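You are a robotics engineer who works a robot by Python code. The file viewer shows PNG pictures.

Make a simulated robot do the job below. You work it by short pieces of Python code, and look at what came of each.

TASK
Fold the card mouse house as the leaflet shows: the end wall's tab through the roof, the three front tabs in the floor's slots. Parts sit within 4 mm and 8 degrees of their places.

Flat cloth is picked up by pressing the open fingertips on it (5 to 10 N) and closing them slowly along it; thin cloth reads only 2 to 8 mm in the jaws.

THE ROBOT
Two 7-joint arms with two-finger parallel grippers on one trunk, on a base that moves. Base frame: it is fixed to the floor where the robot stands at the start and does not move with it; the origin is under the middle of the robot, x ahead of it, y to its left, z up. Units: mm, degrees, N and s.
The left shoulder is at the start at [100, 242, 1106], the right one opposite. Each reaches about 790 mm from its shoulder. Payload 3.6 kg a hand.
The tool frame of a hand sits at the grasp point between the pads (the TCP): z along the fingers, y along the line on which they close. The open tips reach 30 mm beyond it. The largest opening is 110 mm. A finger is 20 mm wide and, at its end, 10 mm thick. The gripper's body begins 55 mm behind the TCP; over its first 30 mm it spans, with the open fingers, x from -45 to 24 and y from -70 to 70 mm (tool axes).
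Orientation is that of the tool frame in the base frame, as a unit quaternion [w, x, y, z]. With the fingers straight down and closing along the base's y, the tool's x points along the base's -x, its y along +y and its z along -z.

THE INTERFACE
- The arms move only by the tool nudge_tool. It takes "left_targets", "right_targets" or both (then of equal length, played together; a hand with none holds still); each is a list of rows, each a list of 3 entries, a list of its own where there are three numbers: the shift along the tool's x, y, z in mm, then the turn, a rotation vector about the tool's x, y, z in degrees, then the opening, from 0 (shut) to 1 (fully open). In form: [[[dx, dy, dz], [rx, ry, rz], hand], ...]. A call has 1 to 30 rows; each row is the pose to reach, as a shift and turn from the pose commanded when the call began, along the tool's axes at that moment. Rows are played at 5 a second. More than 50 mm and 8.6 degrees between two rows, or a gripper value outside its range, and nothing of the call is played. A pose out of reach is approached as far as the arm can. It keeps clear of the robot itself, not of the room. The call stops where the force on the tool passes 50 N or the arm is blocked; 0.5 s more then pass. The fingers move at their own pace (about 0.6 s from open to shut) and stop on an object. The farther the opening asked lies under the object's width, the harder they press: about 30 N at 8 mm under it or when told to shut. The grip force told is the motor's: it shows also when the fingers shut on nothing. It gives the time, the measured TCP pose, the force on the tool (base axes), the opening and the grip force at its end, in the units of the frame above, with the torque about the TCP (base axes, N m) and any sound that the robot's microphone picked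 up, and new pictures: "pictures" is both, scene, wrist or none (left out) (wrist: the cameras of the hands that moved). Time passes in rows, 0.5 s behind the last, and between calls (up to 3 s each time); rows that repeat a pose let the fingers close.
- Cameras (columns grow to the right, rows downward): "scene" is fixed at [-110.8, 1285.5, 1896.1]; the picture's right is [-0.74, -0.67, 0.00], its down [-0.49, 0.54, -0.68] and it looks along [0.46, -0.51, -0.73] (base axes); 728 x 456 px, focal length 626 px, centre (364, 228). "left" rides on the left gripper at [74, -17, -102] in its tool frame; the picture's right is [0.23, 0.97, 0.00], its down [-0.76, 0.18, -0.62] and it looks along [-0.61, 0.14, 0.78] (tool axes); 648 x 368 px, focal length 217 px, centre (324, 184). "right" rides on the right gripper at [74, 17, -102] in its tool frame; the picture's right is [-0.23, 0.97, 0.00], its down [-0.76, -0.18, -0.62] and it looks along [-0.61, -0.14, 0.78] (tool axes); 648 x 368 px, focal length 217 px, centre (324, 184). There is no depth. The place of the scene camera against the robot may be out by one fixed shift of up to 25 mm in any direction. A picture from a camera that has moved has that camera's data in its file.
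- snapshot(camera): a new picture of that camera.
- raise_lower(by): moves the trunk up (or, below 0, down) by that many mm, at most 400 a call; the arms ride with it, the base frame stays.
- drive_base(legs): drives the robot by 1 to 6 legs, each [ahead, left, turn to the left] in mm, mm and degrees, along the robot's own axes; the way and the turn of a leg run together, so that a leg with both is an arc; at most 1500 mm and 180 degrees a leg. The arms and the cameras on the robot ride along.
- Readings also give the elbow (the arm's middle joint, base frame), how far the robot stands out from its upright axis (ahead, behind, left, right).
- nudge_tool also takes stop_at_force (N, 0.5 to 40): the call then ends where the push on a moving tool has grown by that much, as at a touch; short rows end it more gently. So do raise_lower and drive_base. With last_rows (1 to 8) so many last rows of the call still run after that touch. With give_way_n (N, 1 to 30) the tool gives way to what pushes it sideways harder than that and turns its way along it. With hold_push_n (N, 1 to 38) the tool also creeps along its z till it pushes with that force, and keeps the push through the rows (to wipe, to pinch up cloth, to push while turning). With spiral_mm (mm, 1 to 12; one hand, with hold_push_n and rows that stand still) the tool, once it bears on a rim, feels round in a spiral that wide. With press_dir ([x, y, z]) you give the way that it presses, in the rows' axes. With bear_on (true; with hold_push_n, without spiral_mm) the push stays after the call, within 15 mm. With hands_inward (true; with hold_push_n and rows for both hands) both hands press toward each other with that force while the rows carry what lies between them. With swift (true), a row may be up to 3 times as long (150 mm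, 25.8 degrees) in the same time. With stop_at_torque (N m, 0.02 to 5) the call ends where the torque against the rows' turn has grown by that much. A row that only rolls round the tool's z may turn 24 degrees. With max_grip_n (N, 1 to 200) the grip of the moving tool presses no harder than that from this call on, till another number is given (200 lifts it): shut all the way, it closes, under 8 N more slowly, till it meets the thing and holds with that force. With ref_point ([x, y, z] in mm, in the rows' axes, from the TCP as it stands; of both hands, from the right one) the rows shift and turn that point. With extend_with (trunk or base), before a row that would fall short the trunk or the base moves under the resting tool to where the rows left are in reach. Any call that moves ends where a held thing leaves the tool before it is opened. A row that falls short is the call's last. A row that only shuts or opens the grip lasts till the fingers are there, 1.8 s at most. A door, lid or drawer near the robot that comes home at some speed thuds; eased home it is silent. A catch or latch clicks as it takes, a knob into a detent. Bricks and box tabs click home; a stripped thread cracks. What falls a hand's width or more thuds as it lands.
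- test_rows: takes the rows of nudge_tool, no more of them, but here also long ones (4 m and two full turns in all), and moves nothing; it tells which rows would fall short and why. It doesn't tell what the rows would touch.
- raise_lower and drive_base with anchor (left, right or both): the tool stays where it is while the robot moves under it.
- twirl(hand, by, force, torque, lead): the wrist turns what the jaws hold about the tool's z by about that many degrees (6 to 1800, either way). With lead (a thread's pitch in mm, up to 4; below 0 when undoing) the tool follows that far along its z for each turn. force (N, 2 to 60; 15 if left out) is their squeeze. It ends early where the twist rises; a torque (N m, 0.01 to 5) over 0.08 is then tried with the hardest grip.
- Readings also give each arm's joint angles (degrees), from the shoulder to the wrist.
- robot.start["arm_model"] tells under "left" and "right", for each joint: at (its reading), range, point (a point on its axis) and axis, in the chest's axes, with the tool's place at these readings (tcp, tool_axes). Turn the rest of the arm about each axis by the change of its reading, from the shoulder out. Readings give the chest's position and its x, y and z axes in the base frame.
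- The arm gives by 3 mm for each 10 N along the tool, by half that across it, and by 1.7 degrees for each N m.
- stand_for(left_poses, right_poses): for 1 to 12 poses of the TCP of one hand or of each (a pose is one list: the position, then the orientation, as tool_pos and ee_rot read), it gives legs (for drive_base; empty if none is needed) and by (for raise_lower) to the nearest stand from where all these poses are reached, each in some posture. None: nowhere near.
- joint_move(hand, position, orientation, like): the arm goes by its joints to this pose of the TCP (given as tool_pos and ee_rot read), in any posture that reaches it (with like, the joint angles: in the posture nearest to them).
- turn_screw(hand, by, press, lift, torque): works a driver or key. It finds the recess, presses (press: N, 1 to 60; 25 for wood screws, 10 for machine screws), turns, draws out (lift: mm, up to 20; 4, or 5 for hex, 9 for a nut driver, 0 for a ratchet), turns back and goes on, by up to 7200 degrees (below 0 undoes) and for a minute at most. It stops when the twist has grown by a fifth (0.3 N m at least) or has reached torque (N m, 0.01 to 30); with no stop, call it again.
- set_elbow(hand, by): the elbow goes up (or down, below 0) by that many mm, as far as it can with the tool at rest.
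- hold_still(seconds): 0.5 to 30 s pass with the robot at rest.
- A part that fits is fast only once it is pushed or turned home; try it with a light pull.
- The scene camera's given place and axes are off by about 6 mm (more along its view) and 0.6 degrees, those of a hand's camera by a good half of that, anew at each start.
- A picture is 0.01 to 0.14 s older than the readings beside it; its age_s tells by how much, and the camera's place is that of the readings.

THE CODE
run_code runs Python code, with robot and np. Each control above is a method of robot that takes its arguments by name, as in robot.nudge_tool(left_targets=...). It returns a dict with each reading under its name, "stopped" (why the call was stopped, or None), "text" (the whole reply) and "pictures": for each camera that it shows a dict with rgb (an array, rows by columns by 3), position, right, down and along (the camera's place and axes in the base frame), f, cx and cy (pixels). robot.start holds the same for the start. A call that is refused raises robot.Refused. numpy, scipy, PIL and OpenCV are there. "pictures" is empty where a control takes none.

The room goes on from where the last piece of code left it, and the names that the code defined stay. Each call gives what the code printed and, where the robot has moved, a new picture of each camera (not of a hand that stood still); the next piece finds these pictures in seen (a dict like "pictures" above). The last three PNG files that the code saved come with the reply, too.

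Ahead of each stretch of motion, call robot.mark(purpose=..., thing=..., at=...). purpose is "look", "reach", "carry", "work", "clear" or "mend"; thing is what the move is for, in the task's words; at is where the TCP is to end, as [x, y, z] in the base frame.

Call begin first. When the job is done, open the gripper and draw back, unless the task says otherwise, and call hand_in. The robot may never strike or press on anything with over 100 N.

Request:
begin()

```text
The code runs in /workdir/runs/start0.
time: 0.0
left_tool_pos: [324.8, 468.7, 1110.6]
left_ee_rot: [0.0, -0.001, 1.0, -0.001]
left_contact_force: [0.2, 0.3, -0.3]
left_moment: [0.0, -0.04, 0.02]
left_grip_width: 109.9
left_grip_force: 0.0
left_joint angles: [35.9, 139.0, -21.3, 114.7, 163.9, -96.9, 30.9]
left_elbow: [36.2, 450.6, 1326.4]
right_tool_pos: [348.4, 16.1, 1011.4]
right_ee_rot: [0.0, 0.0, 1.0, 0.0]
right_contact_force: [-0.2, -0.1, -0.3]
right_moment: [-0.04, 0.0, -0.01]
right_grip_width: 110.1
right_grip_force: 0.1
right_joint angles: [131.5, 10.1, -96.4, 115.6, 142.8, -92.6, 128.8]
right_elbow: [378.1, -266.3, 1248.2]
trunk travel left (down, up): [-223.0, 540.0]
robot x, y, heading: [0.3, 3.1, -0.2]
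stands out: [446.0, 270.0, 538.0, 329.0]
chest position: [82.2, -0.4, 1109.6]
chest axes: [[0.9742, 0.0, -0.2255], [0.0, 1.0, -0.0002], [0.2255, 0.0002, 0.9742]]
at 0 s; pictures: scene, right, left
```

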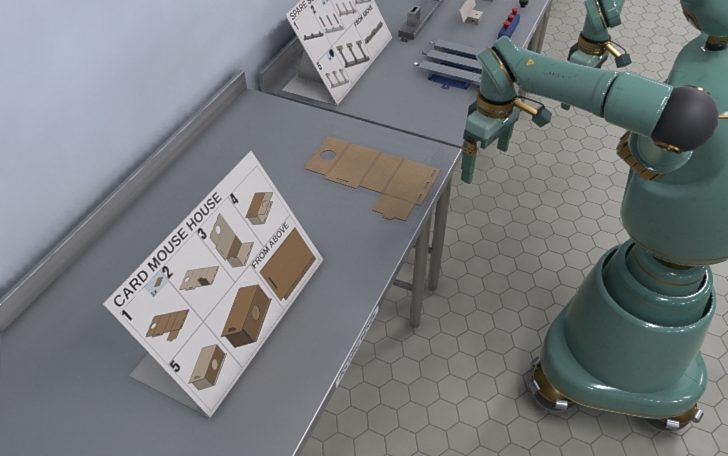

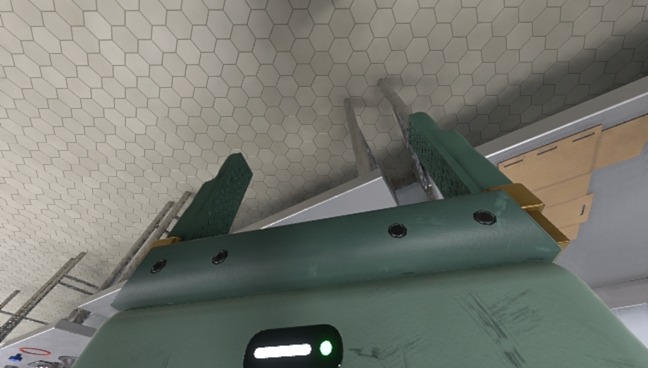

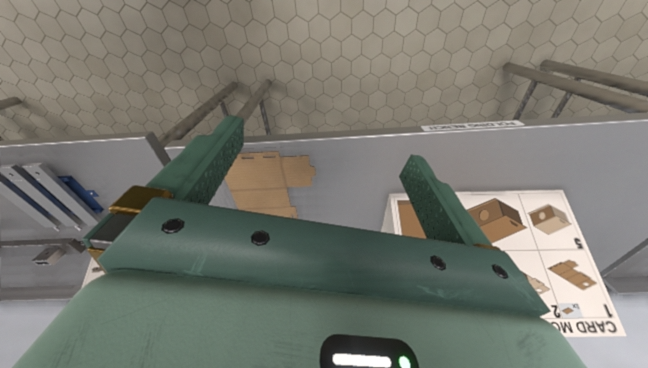

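```python
import cv2
from PIL import Image
print(robot.start.keys())
print(robot.start['arm_model'])
P=robot.start['pictures']
for k,v in P.items():
    print(k,{a:b for a,b in v.items() if a!='rgb'})
s=P['scene']['rgb']
def crop(im,x0,y0,x1,y1,sc,name):
    c=np.asarray(im)[y0:y1,x0:x1]
    c=cv2.resize(c,None,fx=sc,fy=sc,interpolation=cv2.INTER_CUBIC)
    Image.fromarray(c).save(name)
crop(s,90,140,340,430,4,'a.png')
crop(s,290,120,460,240,7,'b.png')
```

```text
dict_keys(['stopped', 'text', 'time', 'left_tool_pos', 'left_ee_rot', 'left_contact_force', 'left_moment', 'left_grip_width', 'left_grip_force', 'left_joint angles', 'left_elbow', 'right_tool_pos', 'right_ee_rot', 'right_contact_force', 'right_moment', 'right_grip_width', 'right_grip_force', 'right_joint angles', 'right_elbow', 'trunk travel left (down, up)', 'robot x, y, heading', 'stands out', 'chest position', 'chest axes', 'pictures', 'arm_model'])
{'left': {'at': [35.87, 138.99, -21.28, 114.66, 163.86, -96.86, 30.93], 'range': [[-66.0, 170.0], [-23.0, 147.0], [-147.0, 147.0], [2.0, 144.0], [-164.0, 164.0], [-164.0, 164.0], [-172.0, 172.0]], 'point': [[19.4, 173.5, 0.2], [19.4, 241.5, 0.2], [-22.0, 302.9, 57.4], [-92.6, 454.2, 201.3], [-1.5, 472.6, 227.9], [193.9, 467.7, 240.8], [206.3, 467.8, 187.2]], 'axis': [[0.0, -1.0, -0.0002], [0.8101, -0.0001, 0.5863], [0.4425, -0.656, -0.6114], [0.0644, 0.7033, -0.708], [-0.9975, 0.0248, -0.066], [-0.5455, -0.7436, 0.3866], [-0.2255, -0.0006, 0.9742]], 'slides': [False, False, False, False, False, False, False], 'tcp': [236.7, 467.8, 55.7], 'tool_axes': [[-0.9742, -0.001, -0.2255], [-0.0011, 1.0, 0.0004], [0.2255, 0.0006, -0.9742]]}, 'right': {'at': [131.46, 10.07, -96.36, 115.56, 142.84, -92.64, 128.76], 'range': [[-66.0, 170.0], [-23.0, 147.0], [-147.0, 147.0], [2.0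, 144.0], [-164.0, 164.0], [-164.0, 164.0], [-172.0, 172.0]], 'point': [[19.4, -173.9, 0.1], [19.4, -241.9, 0.1], [88.5, -258.3, 61.2], [255.5, -268.0, 204.6], [265.0, -171.9, 198.9], [238.7, 15.7, 149.4], [251.1, 15.7, 95.9]], 'axis': [[0.0, -1.0, -0.0002], [0.6624, 0.0002, -0.7491], [0.7376, -0.1749, 0.6522], [-0.6439, 0.1089, 0.7574], [-0.1347, 0.9582, -0.2523], [0.7709, 0.5424, -0.3339], [0.2267, 0.0004, -0.974]], 'slides': [False, False, False, False, False, False, False], 'tcp': [281.7, 15.8, -35.6], 'tool_axes': [[-0.974, -0.0002, -0.2267], [-0.0002, 1.0, 0.0003], [0.2267, 0.0004, -0.974]]}}
scene {'position': array([-110.8, 1285.5, 1896.1]), 'right': array([-0.7432, -0.6691,  0.    ]), 'down': array([-0.4905,  0.5448, -0.6801]), 'along': array([ 0.4551, -0.5054, -0.7331]), 'f': 626.4, 'cx': 364.0, 'cy': 228.0, 'age_s': 0.06}
right {'position': array([ 274.3,   34.1, 1111.4]), 'right': array([ 2.271e-01,  9.739e-01, -5.000e-04]), 'down': array([ 0.7607, -0.1771,  0.6245]), 'along': array([ 0.6081, -0.1422, -0.781 ]), 'f': 217.3, 'cx': 324.0, 'cy': 184.0, 'age_s': 0.039}
left {'position': array([ 250.8,  451.2, 1211.6]), 'right': array([-2.286e-01,  9.735e-01,  4.000e-04]), 'down': array([0.7625, 0.1788, 0.6217]), 'along': array([ 0.6052,  0.1424, -0.7832]), 'f': 217.3, 'cx': 324.0, 'cy': 184.0, 'age_s': 0.022}
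at 0 s; pictures: a.png, b.png
```

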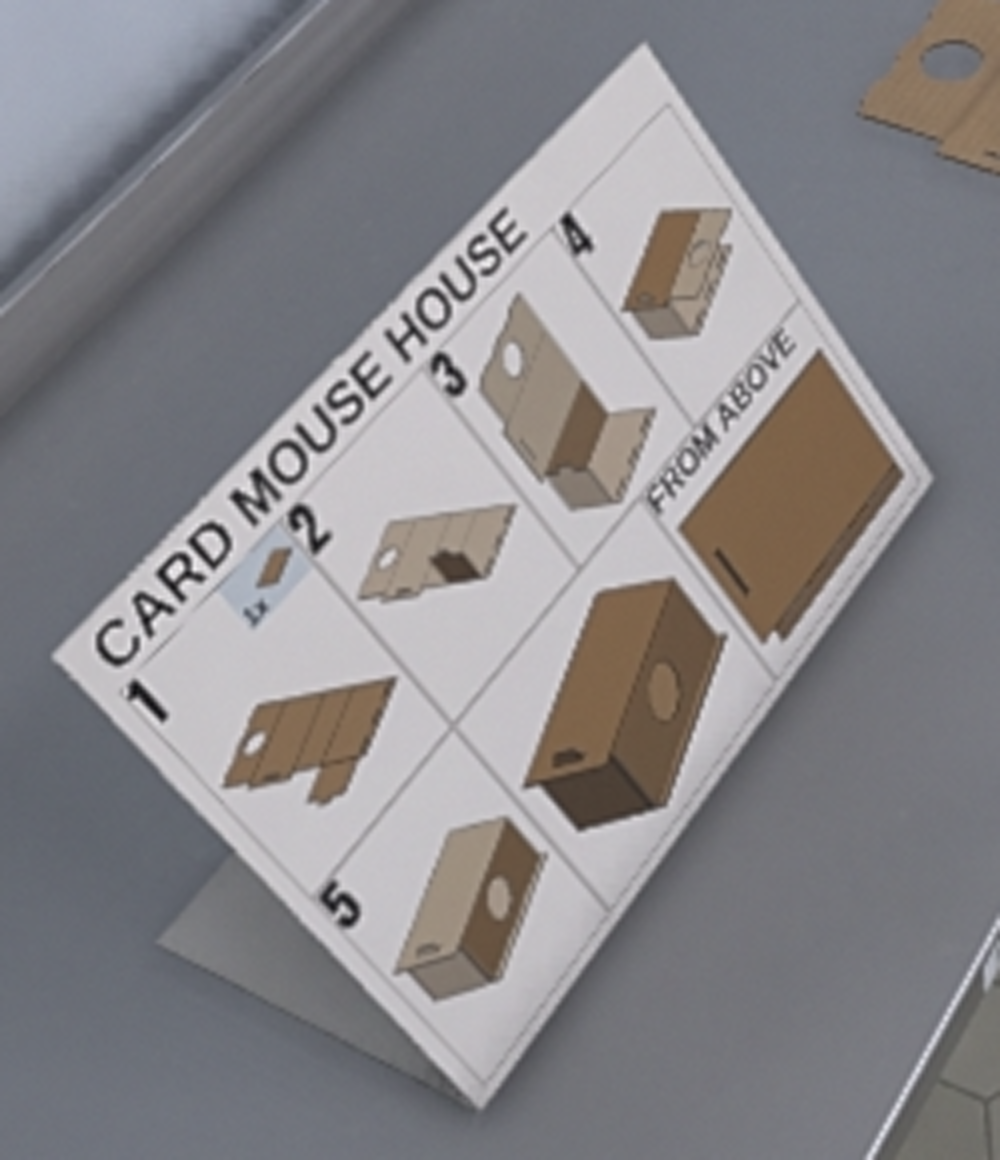

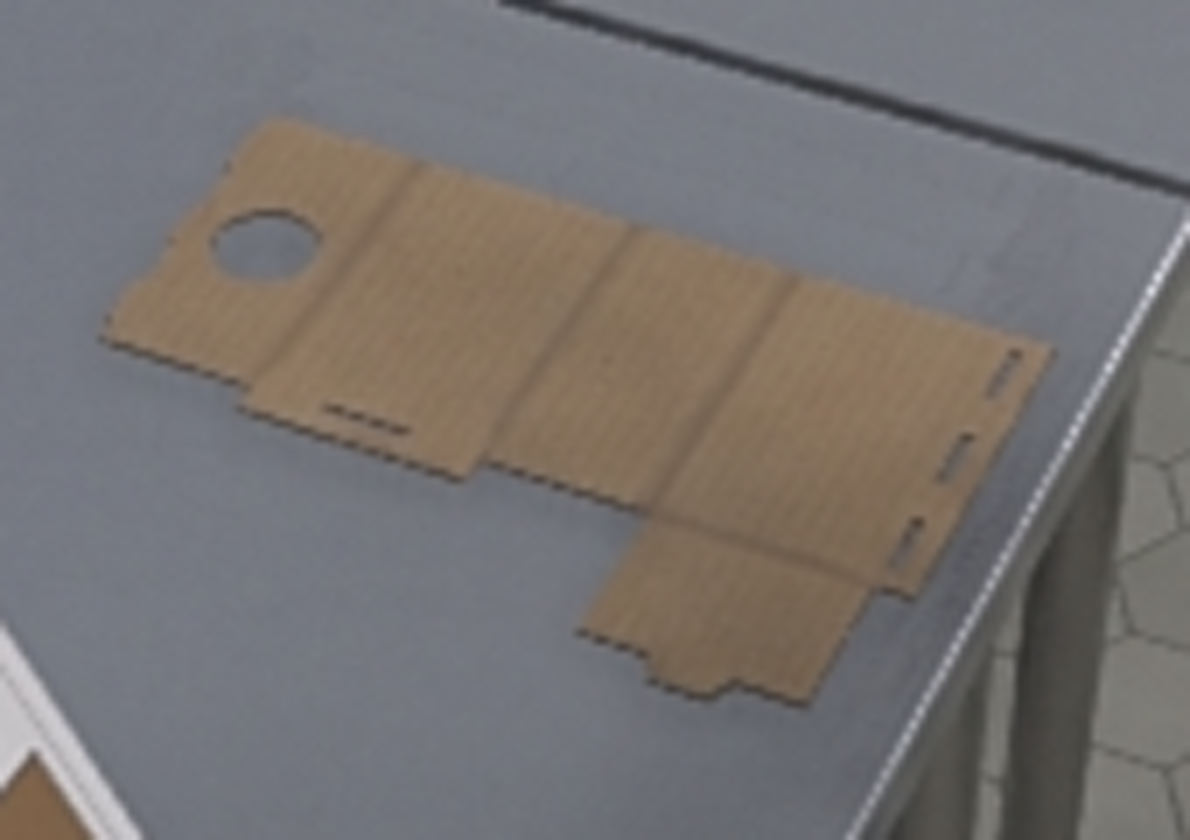

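```python
def avg(cam,n=6):
    ims=[]
    for i in range(n):
        r=robot.snapshot(camera=cam)
        p=r['pictures'][cam]
        ims.append(p['rgb'].astype(np.float32))
    p=dict(p); p['rgb']=np.clip(np.mean(ims,0),0,255).astype(np.uint8)
    return p
S0=avg('scene',8); L0=avg('left',6); R0=avg('right',6)
src=np.float32([[90+55/4,140+657/4],[90+645/4,140+42/4],[90+935/4,140+480/4],[90+480/4,140+1110/4]])
dst=np.float32([[0,0],[1400,0],[1400,1000],[0,1000]])
H=cv2.getPerspectiveTransform(src,dst)
Image.fromarray(cv2.warpPerspective(S0['rgb'],H,(1400,1000),flags=cv2.INTER_CUBIC)).save('a.png')
crop(L0['rgb'],200,120,340,240,7,'b.png')
crop(R0['rgb'],480,90,648,260,6,'c.png')
```

```text
at 0 s; pictures: a.png, b.png, c.png
```

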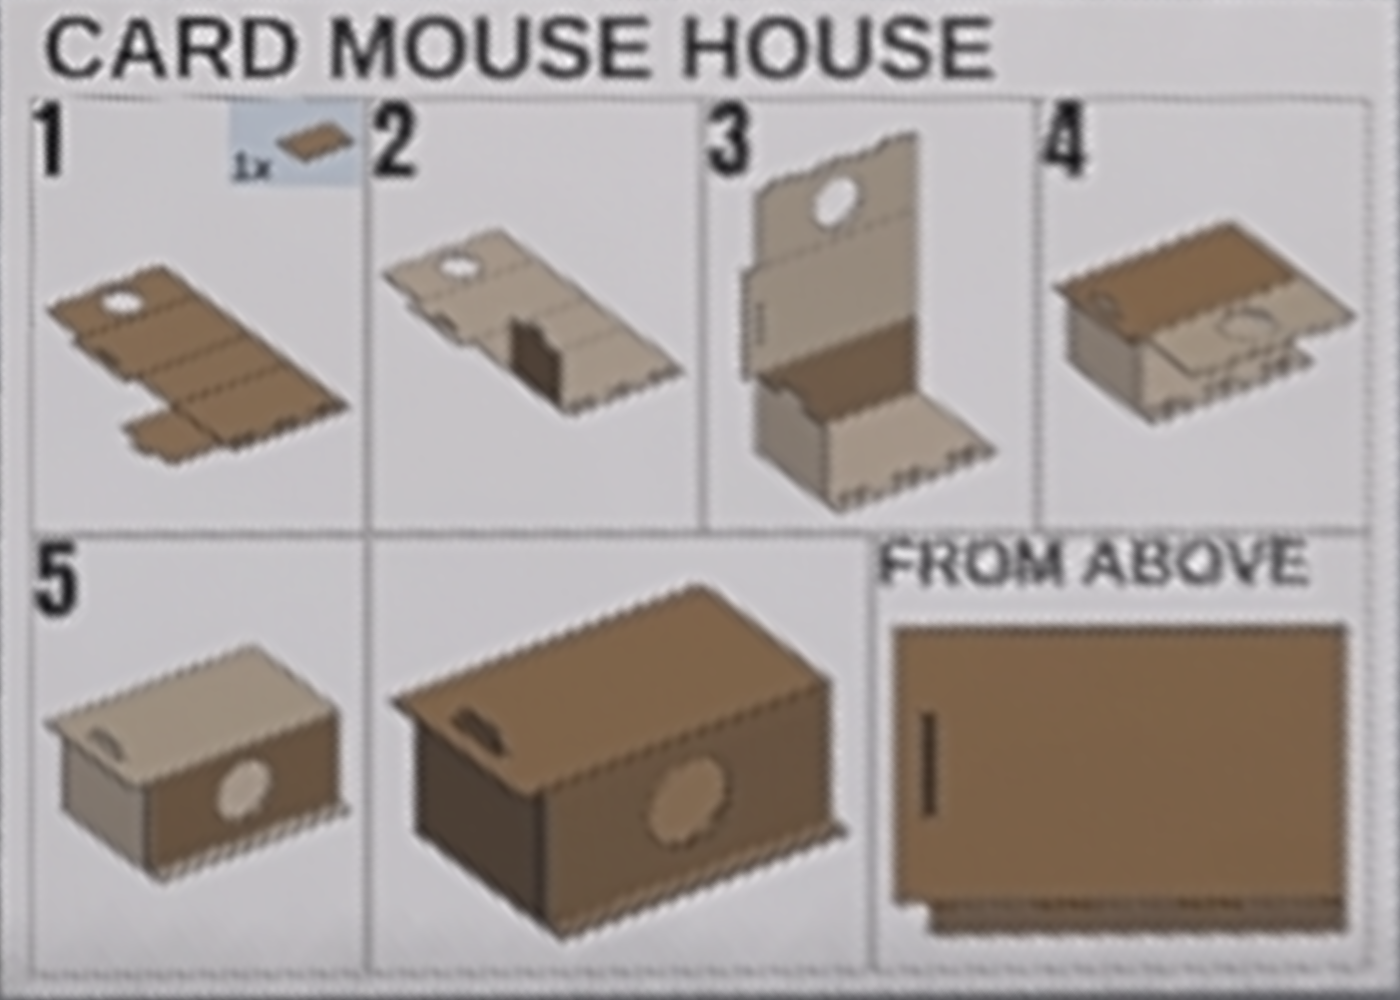

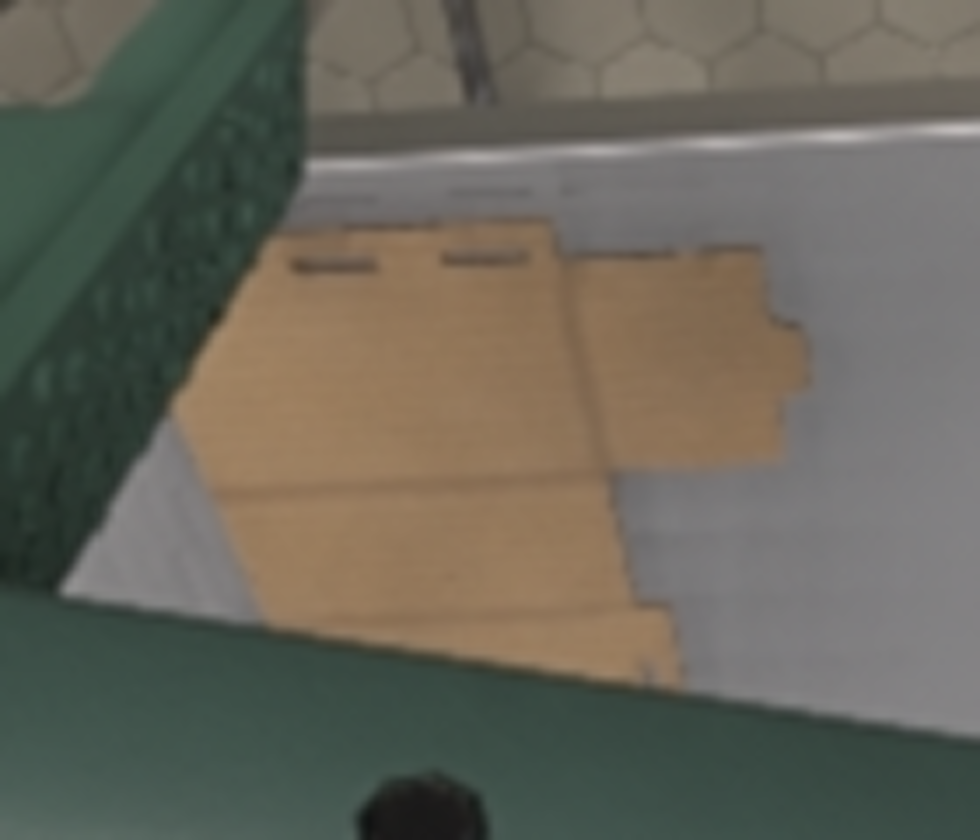

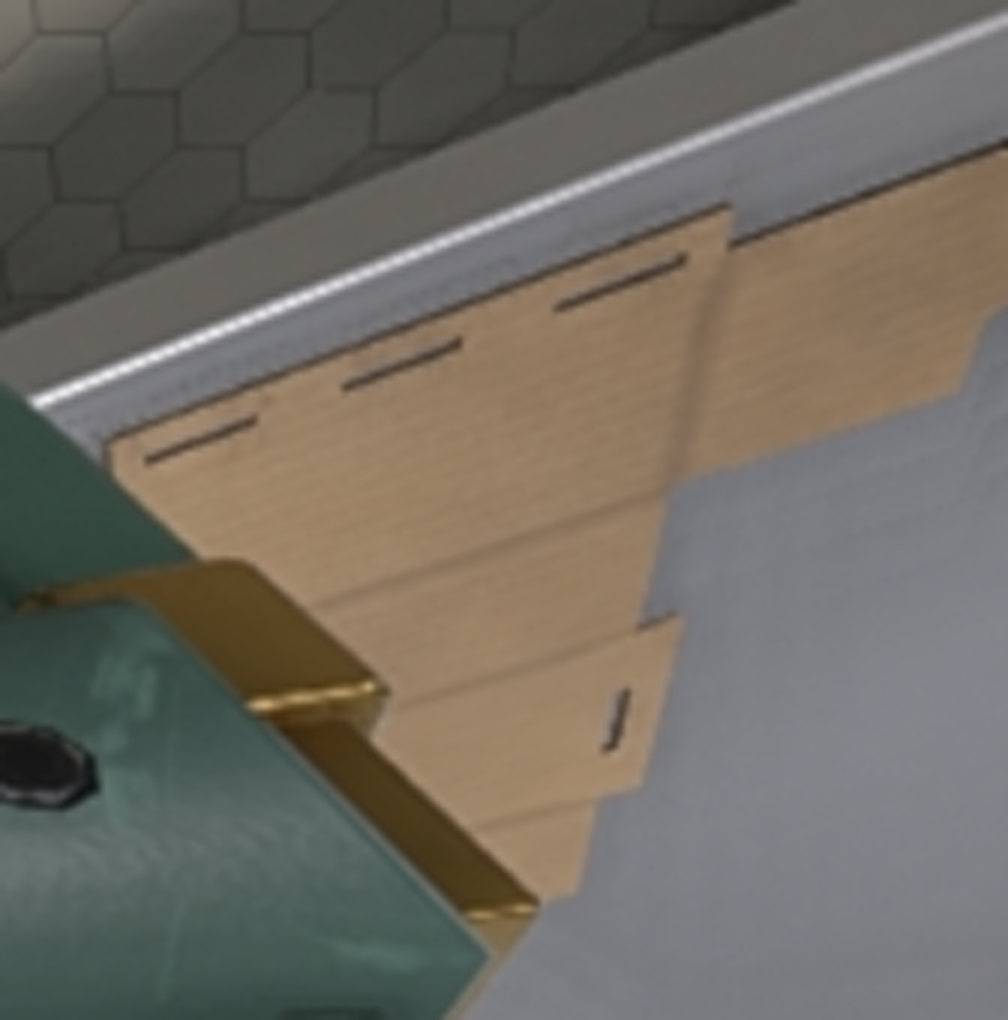

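```python
np.set_printoptions(precision=1,suppress=True,linewidth=150)
def ray(p,u,v):
    d=p['along']+p['right']*(u-p['cx'])/p['f']+p['down']*(v-p['cy'])/p['f']
    return np.array(p['position'],float),d/np.linalg.norm(d)
def tri(obs):
    A=np.zeros((3,3));b=np.zeros(3);rs=[]
    for p,u,v in obs:
        o,d=ray(p,u,v);M=np.eye(3)-np.outer(d,d);A+=M;b+=M@o;rs.append((o,M))
    x=np.linalg.solve(A,b)
    return x,np.array([np.linalg.norm(M@(x-o)) for o,M in rs])
def onz(p,u,v,z):
    o,d=ray(p,u,v);return o+d*(z-o[2])/d[2]
def proj(p,X):
    d=np.asarray(X,float)-p['position']
    return np.stack([p['cx']+p['f']*(d@p['right'])/(d@p['along']),p['cy']+p['f']*(d@p['down'])/(d@p['along'])],-1)
fs=lambda x,y:(S0,290+x/7,120+y/7)
fl=lambda x,y:(L0,200+x/7,120+y/7)
fr=lambda x,y:(R0,480+x/6,90+y/6)
pts={'A':[fs(915,598),fl(552,220),fr(730,207)],'B':[fs(1053,347),fr(108,442)],'C':[fs(648,512),fl(610,470),fr(668,490)],
'D':[fs(465,480),fl(668,605),fr(682,616)],'E':[fs(240,407),fr(642,783)],'F':[fs(808,704),fl(762,248)],'G':[fs(578,632),fl(785,460),fr(958,392)],'H':[fs(103,340),fr(578,892)]}
for k,o in pts.items():
    print(k,*tri(o), tri(o[1:]) if len(o)==3 else '')
```

```text
A [498.1 403.4 813.9] [11.4  8.7  7.7] (array([501.6, 410.7, 800.3]), array([1.6, 1.6]))
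B [537.8 265.7 818.5] [9.8 9.8] 
C [593.1 433.3 813.3] [12.9  8.5  7.8] (array([597.2, 440.6, 800.4]), array([1.1, 1.1]))
D [651.8 463.5 812.5] [13.2  6.9  8.9] (array([654.9, 470.1, 801.3]), array([2.3, 2.3]))
E [738.3 486.4 813.6] [11.1 11.1] 
F [485.4 473.5 834. ] [6.1 6.1] 
G [573.4 491.8 813.4] [11.1  6.6  7.7] (array([576.3, 498.9, 802.5]), array([1.8, 1.8]))
H [802.1 494.1 813.2] [10.7 10.7]
at 0 s; pictures: none, as the robot has not moved
```

```python
def ortho(p,z,x0,x1,y0,y1,sc=3,O=np.zeros(3),ex=np.array([1.,0,0]),ey=np.array([0,1.,0]),grid=50):
    # picture: up = +x , left = +y
    xs=x1-(np.arange(int((x1-x0)*sc))+.5)/sc; ys=y1-(np.arange(int((y1-y0)*sc))+.5)/sc
    X,Y=np.meshgrid(xs,ys,indexing='ij')
    W=O+X[...,None]*ex+Y[...,None]*ey+np.array([0,0,z])
    uv=proj(p,W).astype(np.float32)-0.5
    im=cv2.remap(p['rgb'],uv[...,0],uv[...,1],cv2.INTER_CUBIC)
    im[((W-p['position'])@p['along'])<0]=0
    im=np.ascontiguousarray(im)
    if grid:
        for x in np.arange(np.ceil(x0/grid)*grid,x1,grid):
            r=int((x1-x)*sc); cv2.putText(im,str(int(x)),(2,r),0,0.45,(255,255,0),1)
            for y in np.arange(np.ceil(y0/grid)*grid,y1,grid):
                c=int((y1-y)*sc); cv2.drawMarker(im,(c,r),(0,255,255),cv2.MARKER_CROSS,7,1)
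        for y in np.arange(np.ceil(y0/grid)*grid,y1,grid):
            c=int((y1-y)*sc); cv2.putText(im,str(int(y)),(c,12),0,0.45,(255,255,0),1)
    return im
def save(im,n): Image.fromarray(im).save(n)
save(ortho(S0,801,450,900,200,560,2.5),'a.png')
save(ortho(L0,801,450,900,200,560,2.5),'b.png')
save(ortho(R0,801,450,900,200,560,2.5),'c.png')
```

```text
at 0 s; pictures: a.png, b.png, c.png
```

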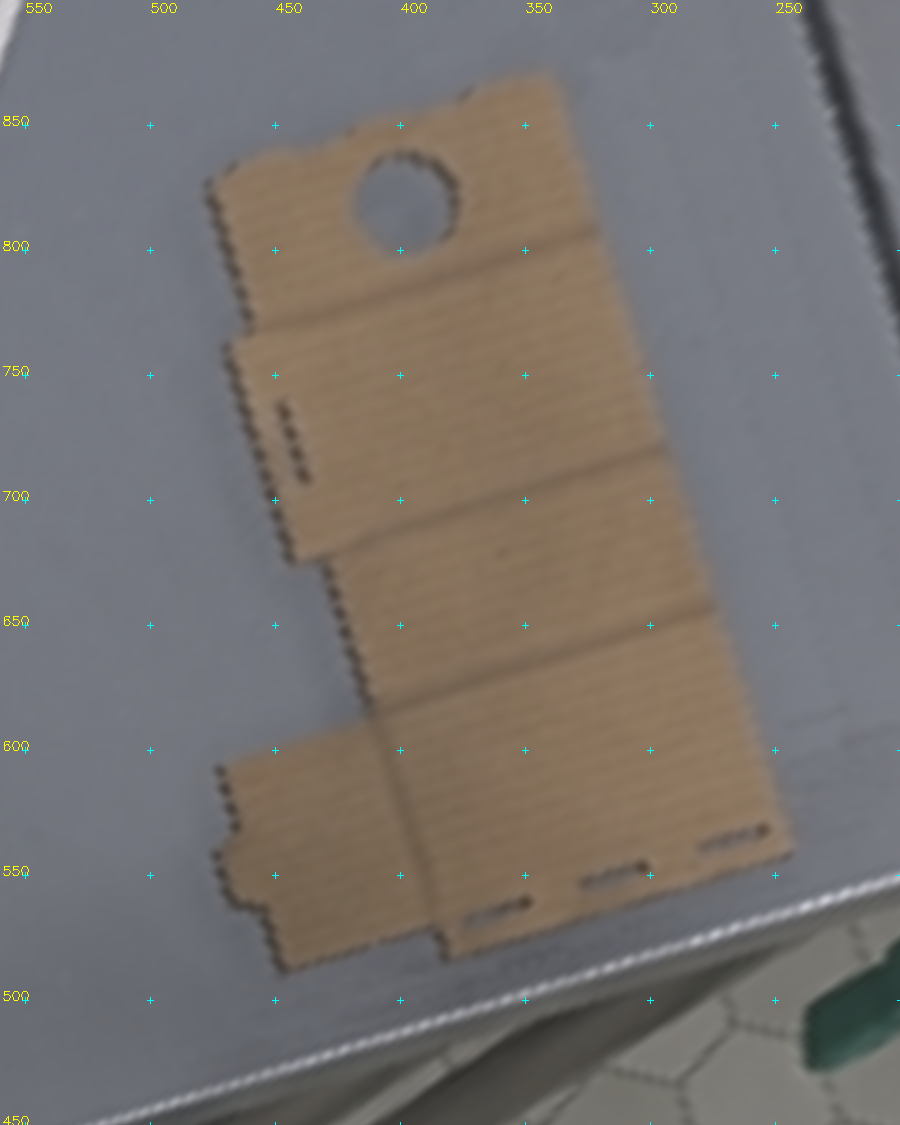

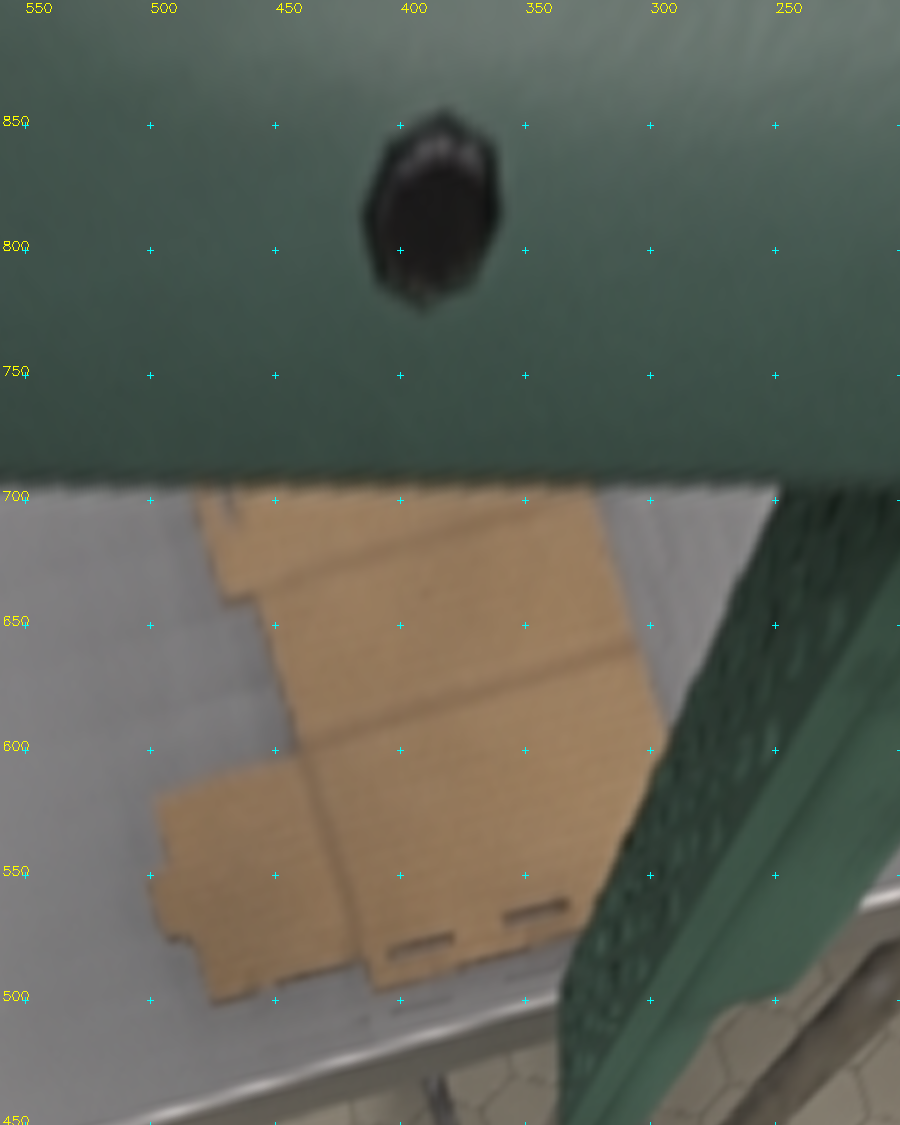

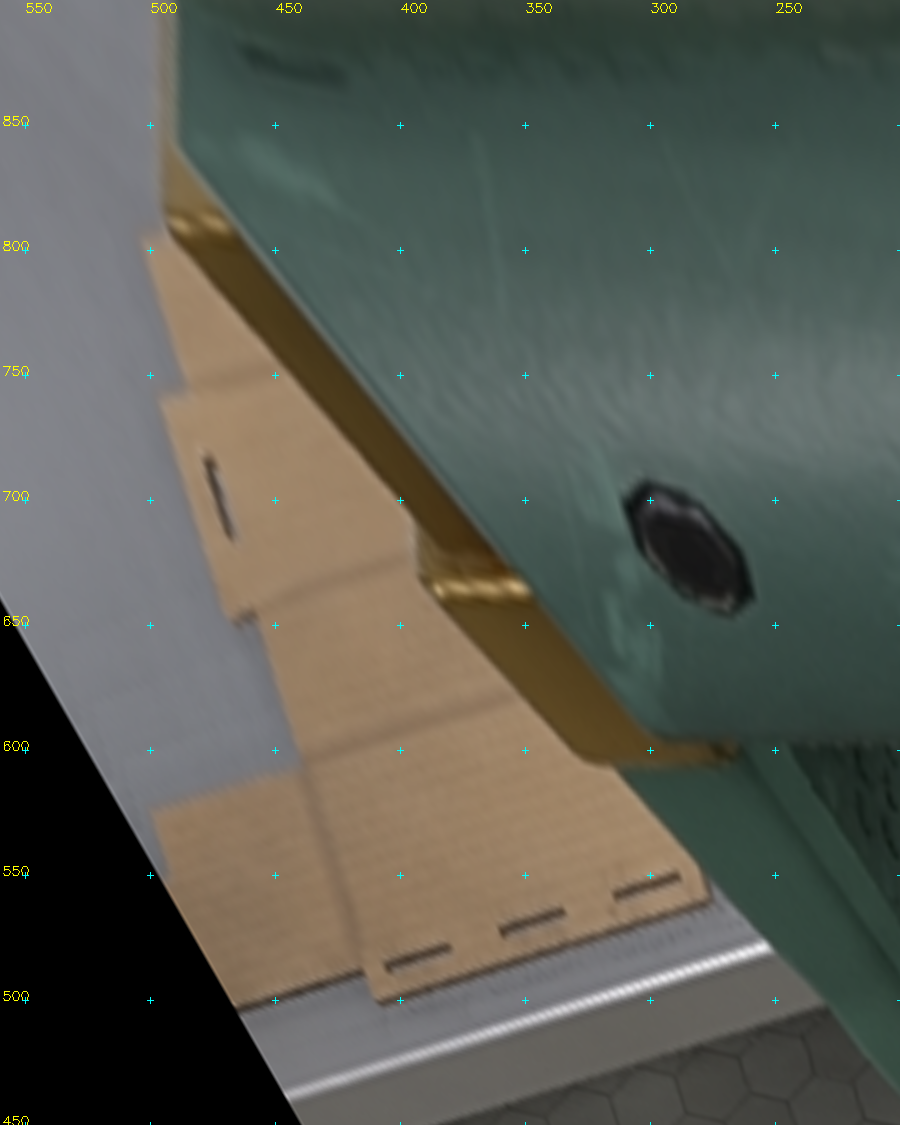

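```python
crop(S0['rgb'],440,0,660,200,5,'a.png')
crop(L0['rgb'],60,100,580,368,2.5,'b.png')
crop(R0['rgb'],60,90,600,368,2.5,'c.png')
```

```text
at 0 s; pictures: a.png, b.png, c.png
```

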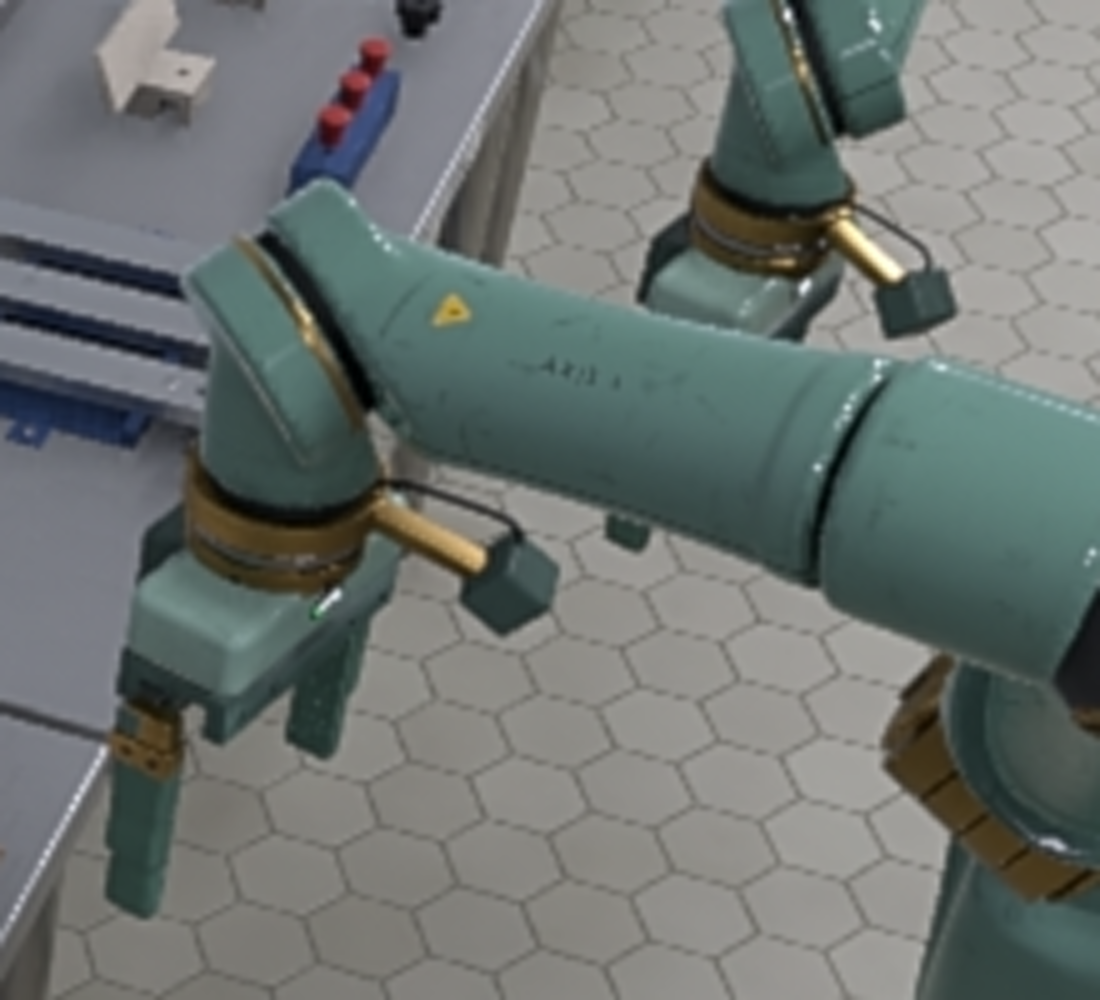

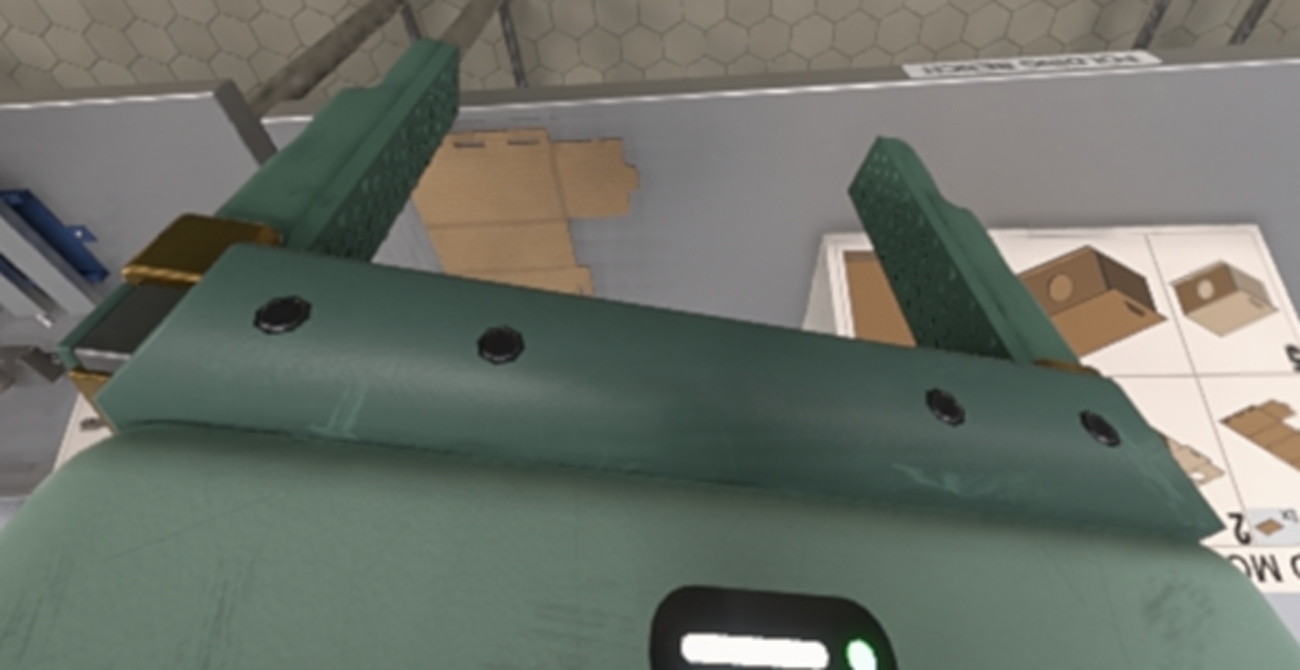

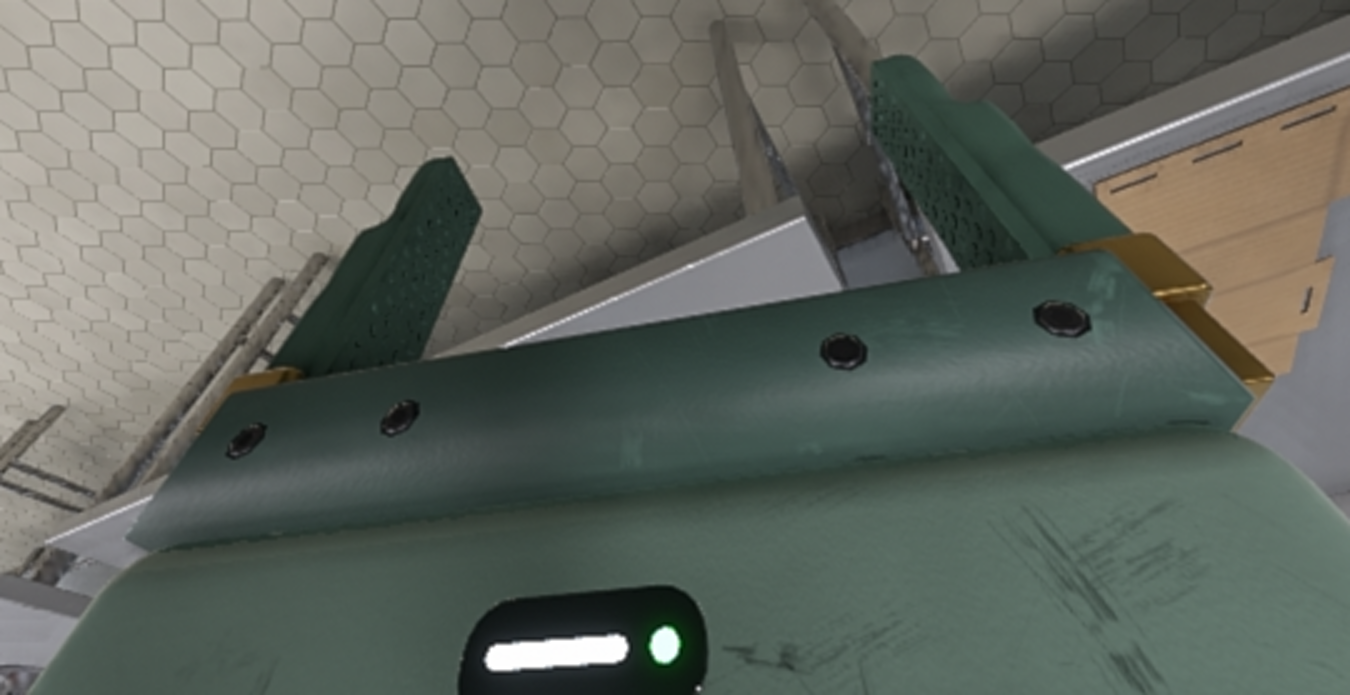

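```python
from scipy.spatial.transform import Rotation as Rot, Slerp
from scipy.optimize import least_squares
def q2R(q): return Rot.from_quat([q[1],q[2],q[3],q[0]]).as_matrix()
def R2q(R):
    q=Rot.from_matrix(R).as_quat(); return [q[3],q[0],q[1],q[2]]
def rv(v): return Rot.from_rotvec(np.radians(v)).as_matrix()
# scene shift
obs=[(tri(pts[k][1:])[0],pts[k][0][1:]) for k in 'ACDG']
obs+=[(np.array([324.8,468.7+60,1080.6]),(440+132/5,910/5)),(np.array([324.8,468.7-60,1080.6]),(440+312/5,750/5)),(np.array([348.4,76.1,981.4]),(440+628/5,543/5))]
def res(x):
    p=dict(S0);p['position']=S0['position']+x
    return np.r_[np.concatenate([proj(p,X)-np.array(uv) for X,uv in obs]),x/30]
o=least_squares(res,np.zeros(3));print(o.x,o.fun)
Sshift=o.x
S1=dict(S0);S1['position']=S0['position']+Sshift
yaw=16.3;C0=np.array([597.,440.6,799.]);RC=rv([0,0,yaw])
toC=lambda X:(np.asarray(X)-C0)@RC
for n,uv in dict(leaf_r=(323.7,260),leaf_l=(210,417.5),corner=(462,149),edge=(300,452),blue=(445,88)).items(): print(n,toC(onz(S1,*uv,799)))
print('leg',toC(onz(S1,415,326,0)))
for n,uv in dict(w1=(548,400),w2=(680,425),w3=(533,365)).items(): print(n,onz(S1,*uv,30))
AM=robot.start['arm_model']
def fk(side,q,chest):
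    m=AM[side];R=np.eye(3);t=np.zeros(3);P=[]
    for i in range(7):
        p=np.array(m['point'][i]);a=np.array(m['axis'][i]);P.append(R@p+t)
        Ri=rv(a/np.linalg.norm(a)*(q[i]-m['at'][i]));t=t+R@(p-Ri@p);R=R@Ri
    cp,cR=chest
    return cR@(R@np.array(m['tcp'])+t)+cp, cR@R@np.array(m['tool_axes']).T, np.array(P)@cR.T+cp
def chest_of(r): return np.array(r['chest position']),np.array(r['chest axes']).T
st=robot.start
for s_ in('left','right'): print(fk(s_,st[s_+'_joint angles'],chest_of(st)))
```

```text
[  2.6   6.9 -24.1] [ 0.   1.6  0.   1.7  0.7  1.3  0.7  0.7 -0.5 -2.6 -0.5 -1.6 -0.2  0.1  0.1  0.2 -0.8]
leaf_r [ 32.7 245.2   0. ]
leaf_l [ 42.6 665.3   0. ]
corner [-116.1 -250.9    0. ]
edge [-137.4  650.3    0. ]
blue [  22.9 -492.2    0. ]
leg [ -54.6 -199.3 -799. ]
w1 [ 96.3 186.3  30. ]
w2 [-252.3  -14.    30. ]
w3 [199.5 108.5  30. ]
(array([ 325.1,  467.3, 1110.3]), array([[-1., -0., -0.],
       [-0.,  1.,  0.],
       [ 0.,  0., -1.]]), array([[ 101.1,  173.1, 1105.4],
       [ 101.1,  241.1, 1105.4],
       [  73.7,  302.5, 1170.4],
       [  37.3,  453.8, 1326.5],
       [ 132. ,  472.2, 1331.8],
       [ 325.3,  467.3, 1300.3],
       [ 325.2,  467.3, 1245.3]]))
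(array([ 348.7,   15.2, 1011.4]), array([[-1.,  0.,  0.],
       [ 0.,  1.,  0.],
       [-0.,  0., -1.]]), array([[ 101.1, -174.3, 1105.4],
       [ 101.1, -242.3, 1105.4],
       [ 182.2, -258.7, 1149.4],
       [ 377.1, -268.5, 1251.5],
       [ 385.1, -172.4, 1243.8],
       [ 348.4,   15.1, 1201.3],
       [ 348.5,   15.1, 1146.4]]))
at 0 s; pictures: none, as the robot has not moved
```

```python
def rel_rows(p0,R0_,poses):
    rows=[]
    for p,R,g in poses:
        rows.append([list(map(float,R0_.T@(np.asarray(p)-p0))),list(map(float,np.degrees(Rot.from_matrix(R0_.T@R).as_rotvec()))),float(g)])
    return rows
RV=np.array([[0,1,0],[1,0,0],[0,0,-1.]]).T  # x=+v,y=+u,z=-w
def tilt(a): return rv([-a,0,0])@RV   # a>0: body leans to +v
print(tilt(35))
def tcp(tip,R): return np.asarray(tip,float)-30*R[:,2]
def Lpath():
    P=[([-44,58,60],tilt(0)),([-44,58,0],tilt(0)),([-44,0,50],tilt(0)),([-44,-25,45],tilt(0)),([-44,10,110],tilt(10)),([108,15,40],tilt(35)),([108,15,6],tilt(35))]
    for th in (30,60,90,110):
        M=rv([0,-th,0]);P.append((M@np.array([108,15,6.]),M@tilt(35)))
    P.append(([0,60,110],rv([0,-90,0])@tilt(70)))
    for th in (0,30,60,90):
        M=rv([0,-90-th,0]);P.append((np.array([0,0,64])+M@np.array([44,5,0.]),M@tilt(110)))
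    return P
def Rpath(): return [([-44,-125,60],tilt(-55)),([-44,-119,8],tilt(-55))]
for ub,vb in [(-500,-40),(-500,-100)]:
    for side,P in (('left',Lpath()),('right',Rpath())):
        p0=np.array(st[side+'_tool_pos']);R_=q2R(st[side+'_ee_rot'])
        rows=rel_rows(p0,R_,[(tcp(t,R)+np.array([-ub,-vb,799]),R,1) for t,R in P])
        try:
            r=robot.test_rows(**{side+'_targets':rows});print(ub,vb,side,r['text'])
        except Exception as e: print(e)
print(r.keys())
```

```text
[[ 0.   1.   0. ]
 [ 0.8  0.  -0.6]
 [-0.6  0.  -0.8]]
-500 -40 left left hand would fall short: row 1, 2, 3, 4, 5, 6, 7, 8, 10, 11, 12, 13, 14 (row 1: joint 1, 2 at its end (1 is at the shoulder); short by 22.0 mm and 4.0 degrees; another posture of the arm reaches the last pose; with extend_with the robot looks for a place from which the rows are in reach)
-500 -40 right every row is in reach
-500 -100 left left hand would fall short: row 3, 4, 5, 6, 7, 8, 9, 11, 12, 13, 14, 15, 16 (row 3: joint 1, 2 at its end (1 is at the shoulder); short by 40.0 mm and 0.0 degrees; another posture of the arm reaches the last pose; with extend_with the robot looks for a place from which the rows are in reach)
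-500 -100 right every row is in reach
dict_keys(['stopped', 'text', 'every row is in reach', 'pictures'])
at 0 s; pictures: scene
```

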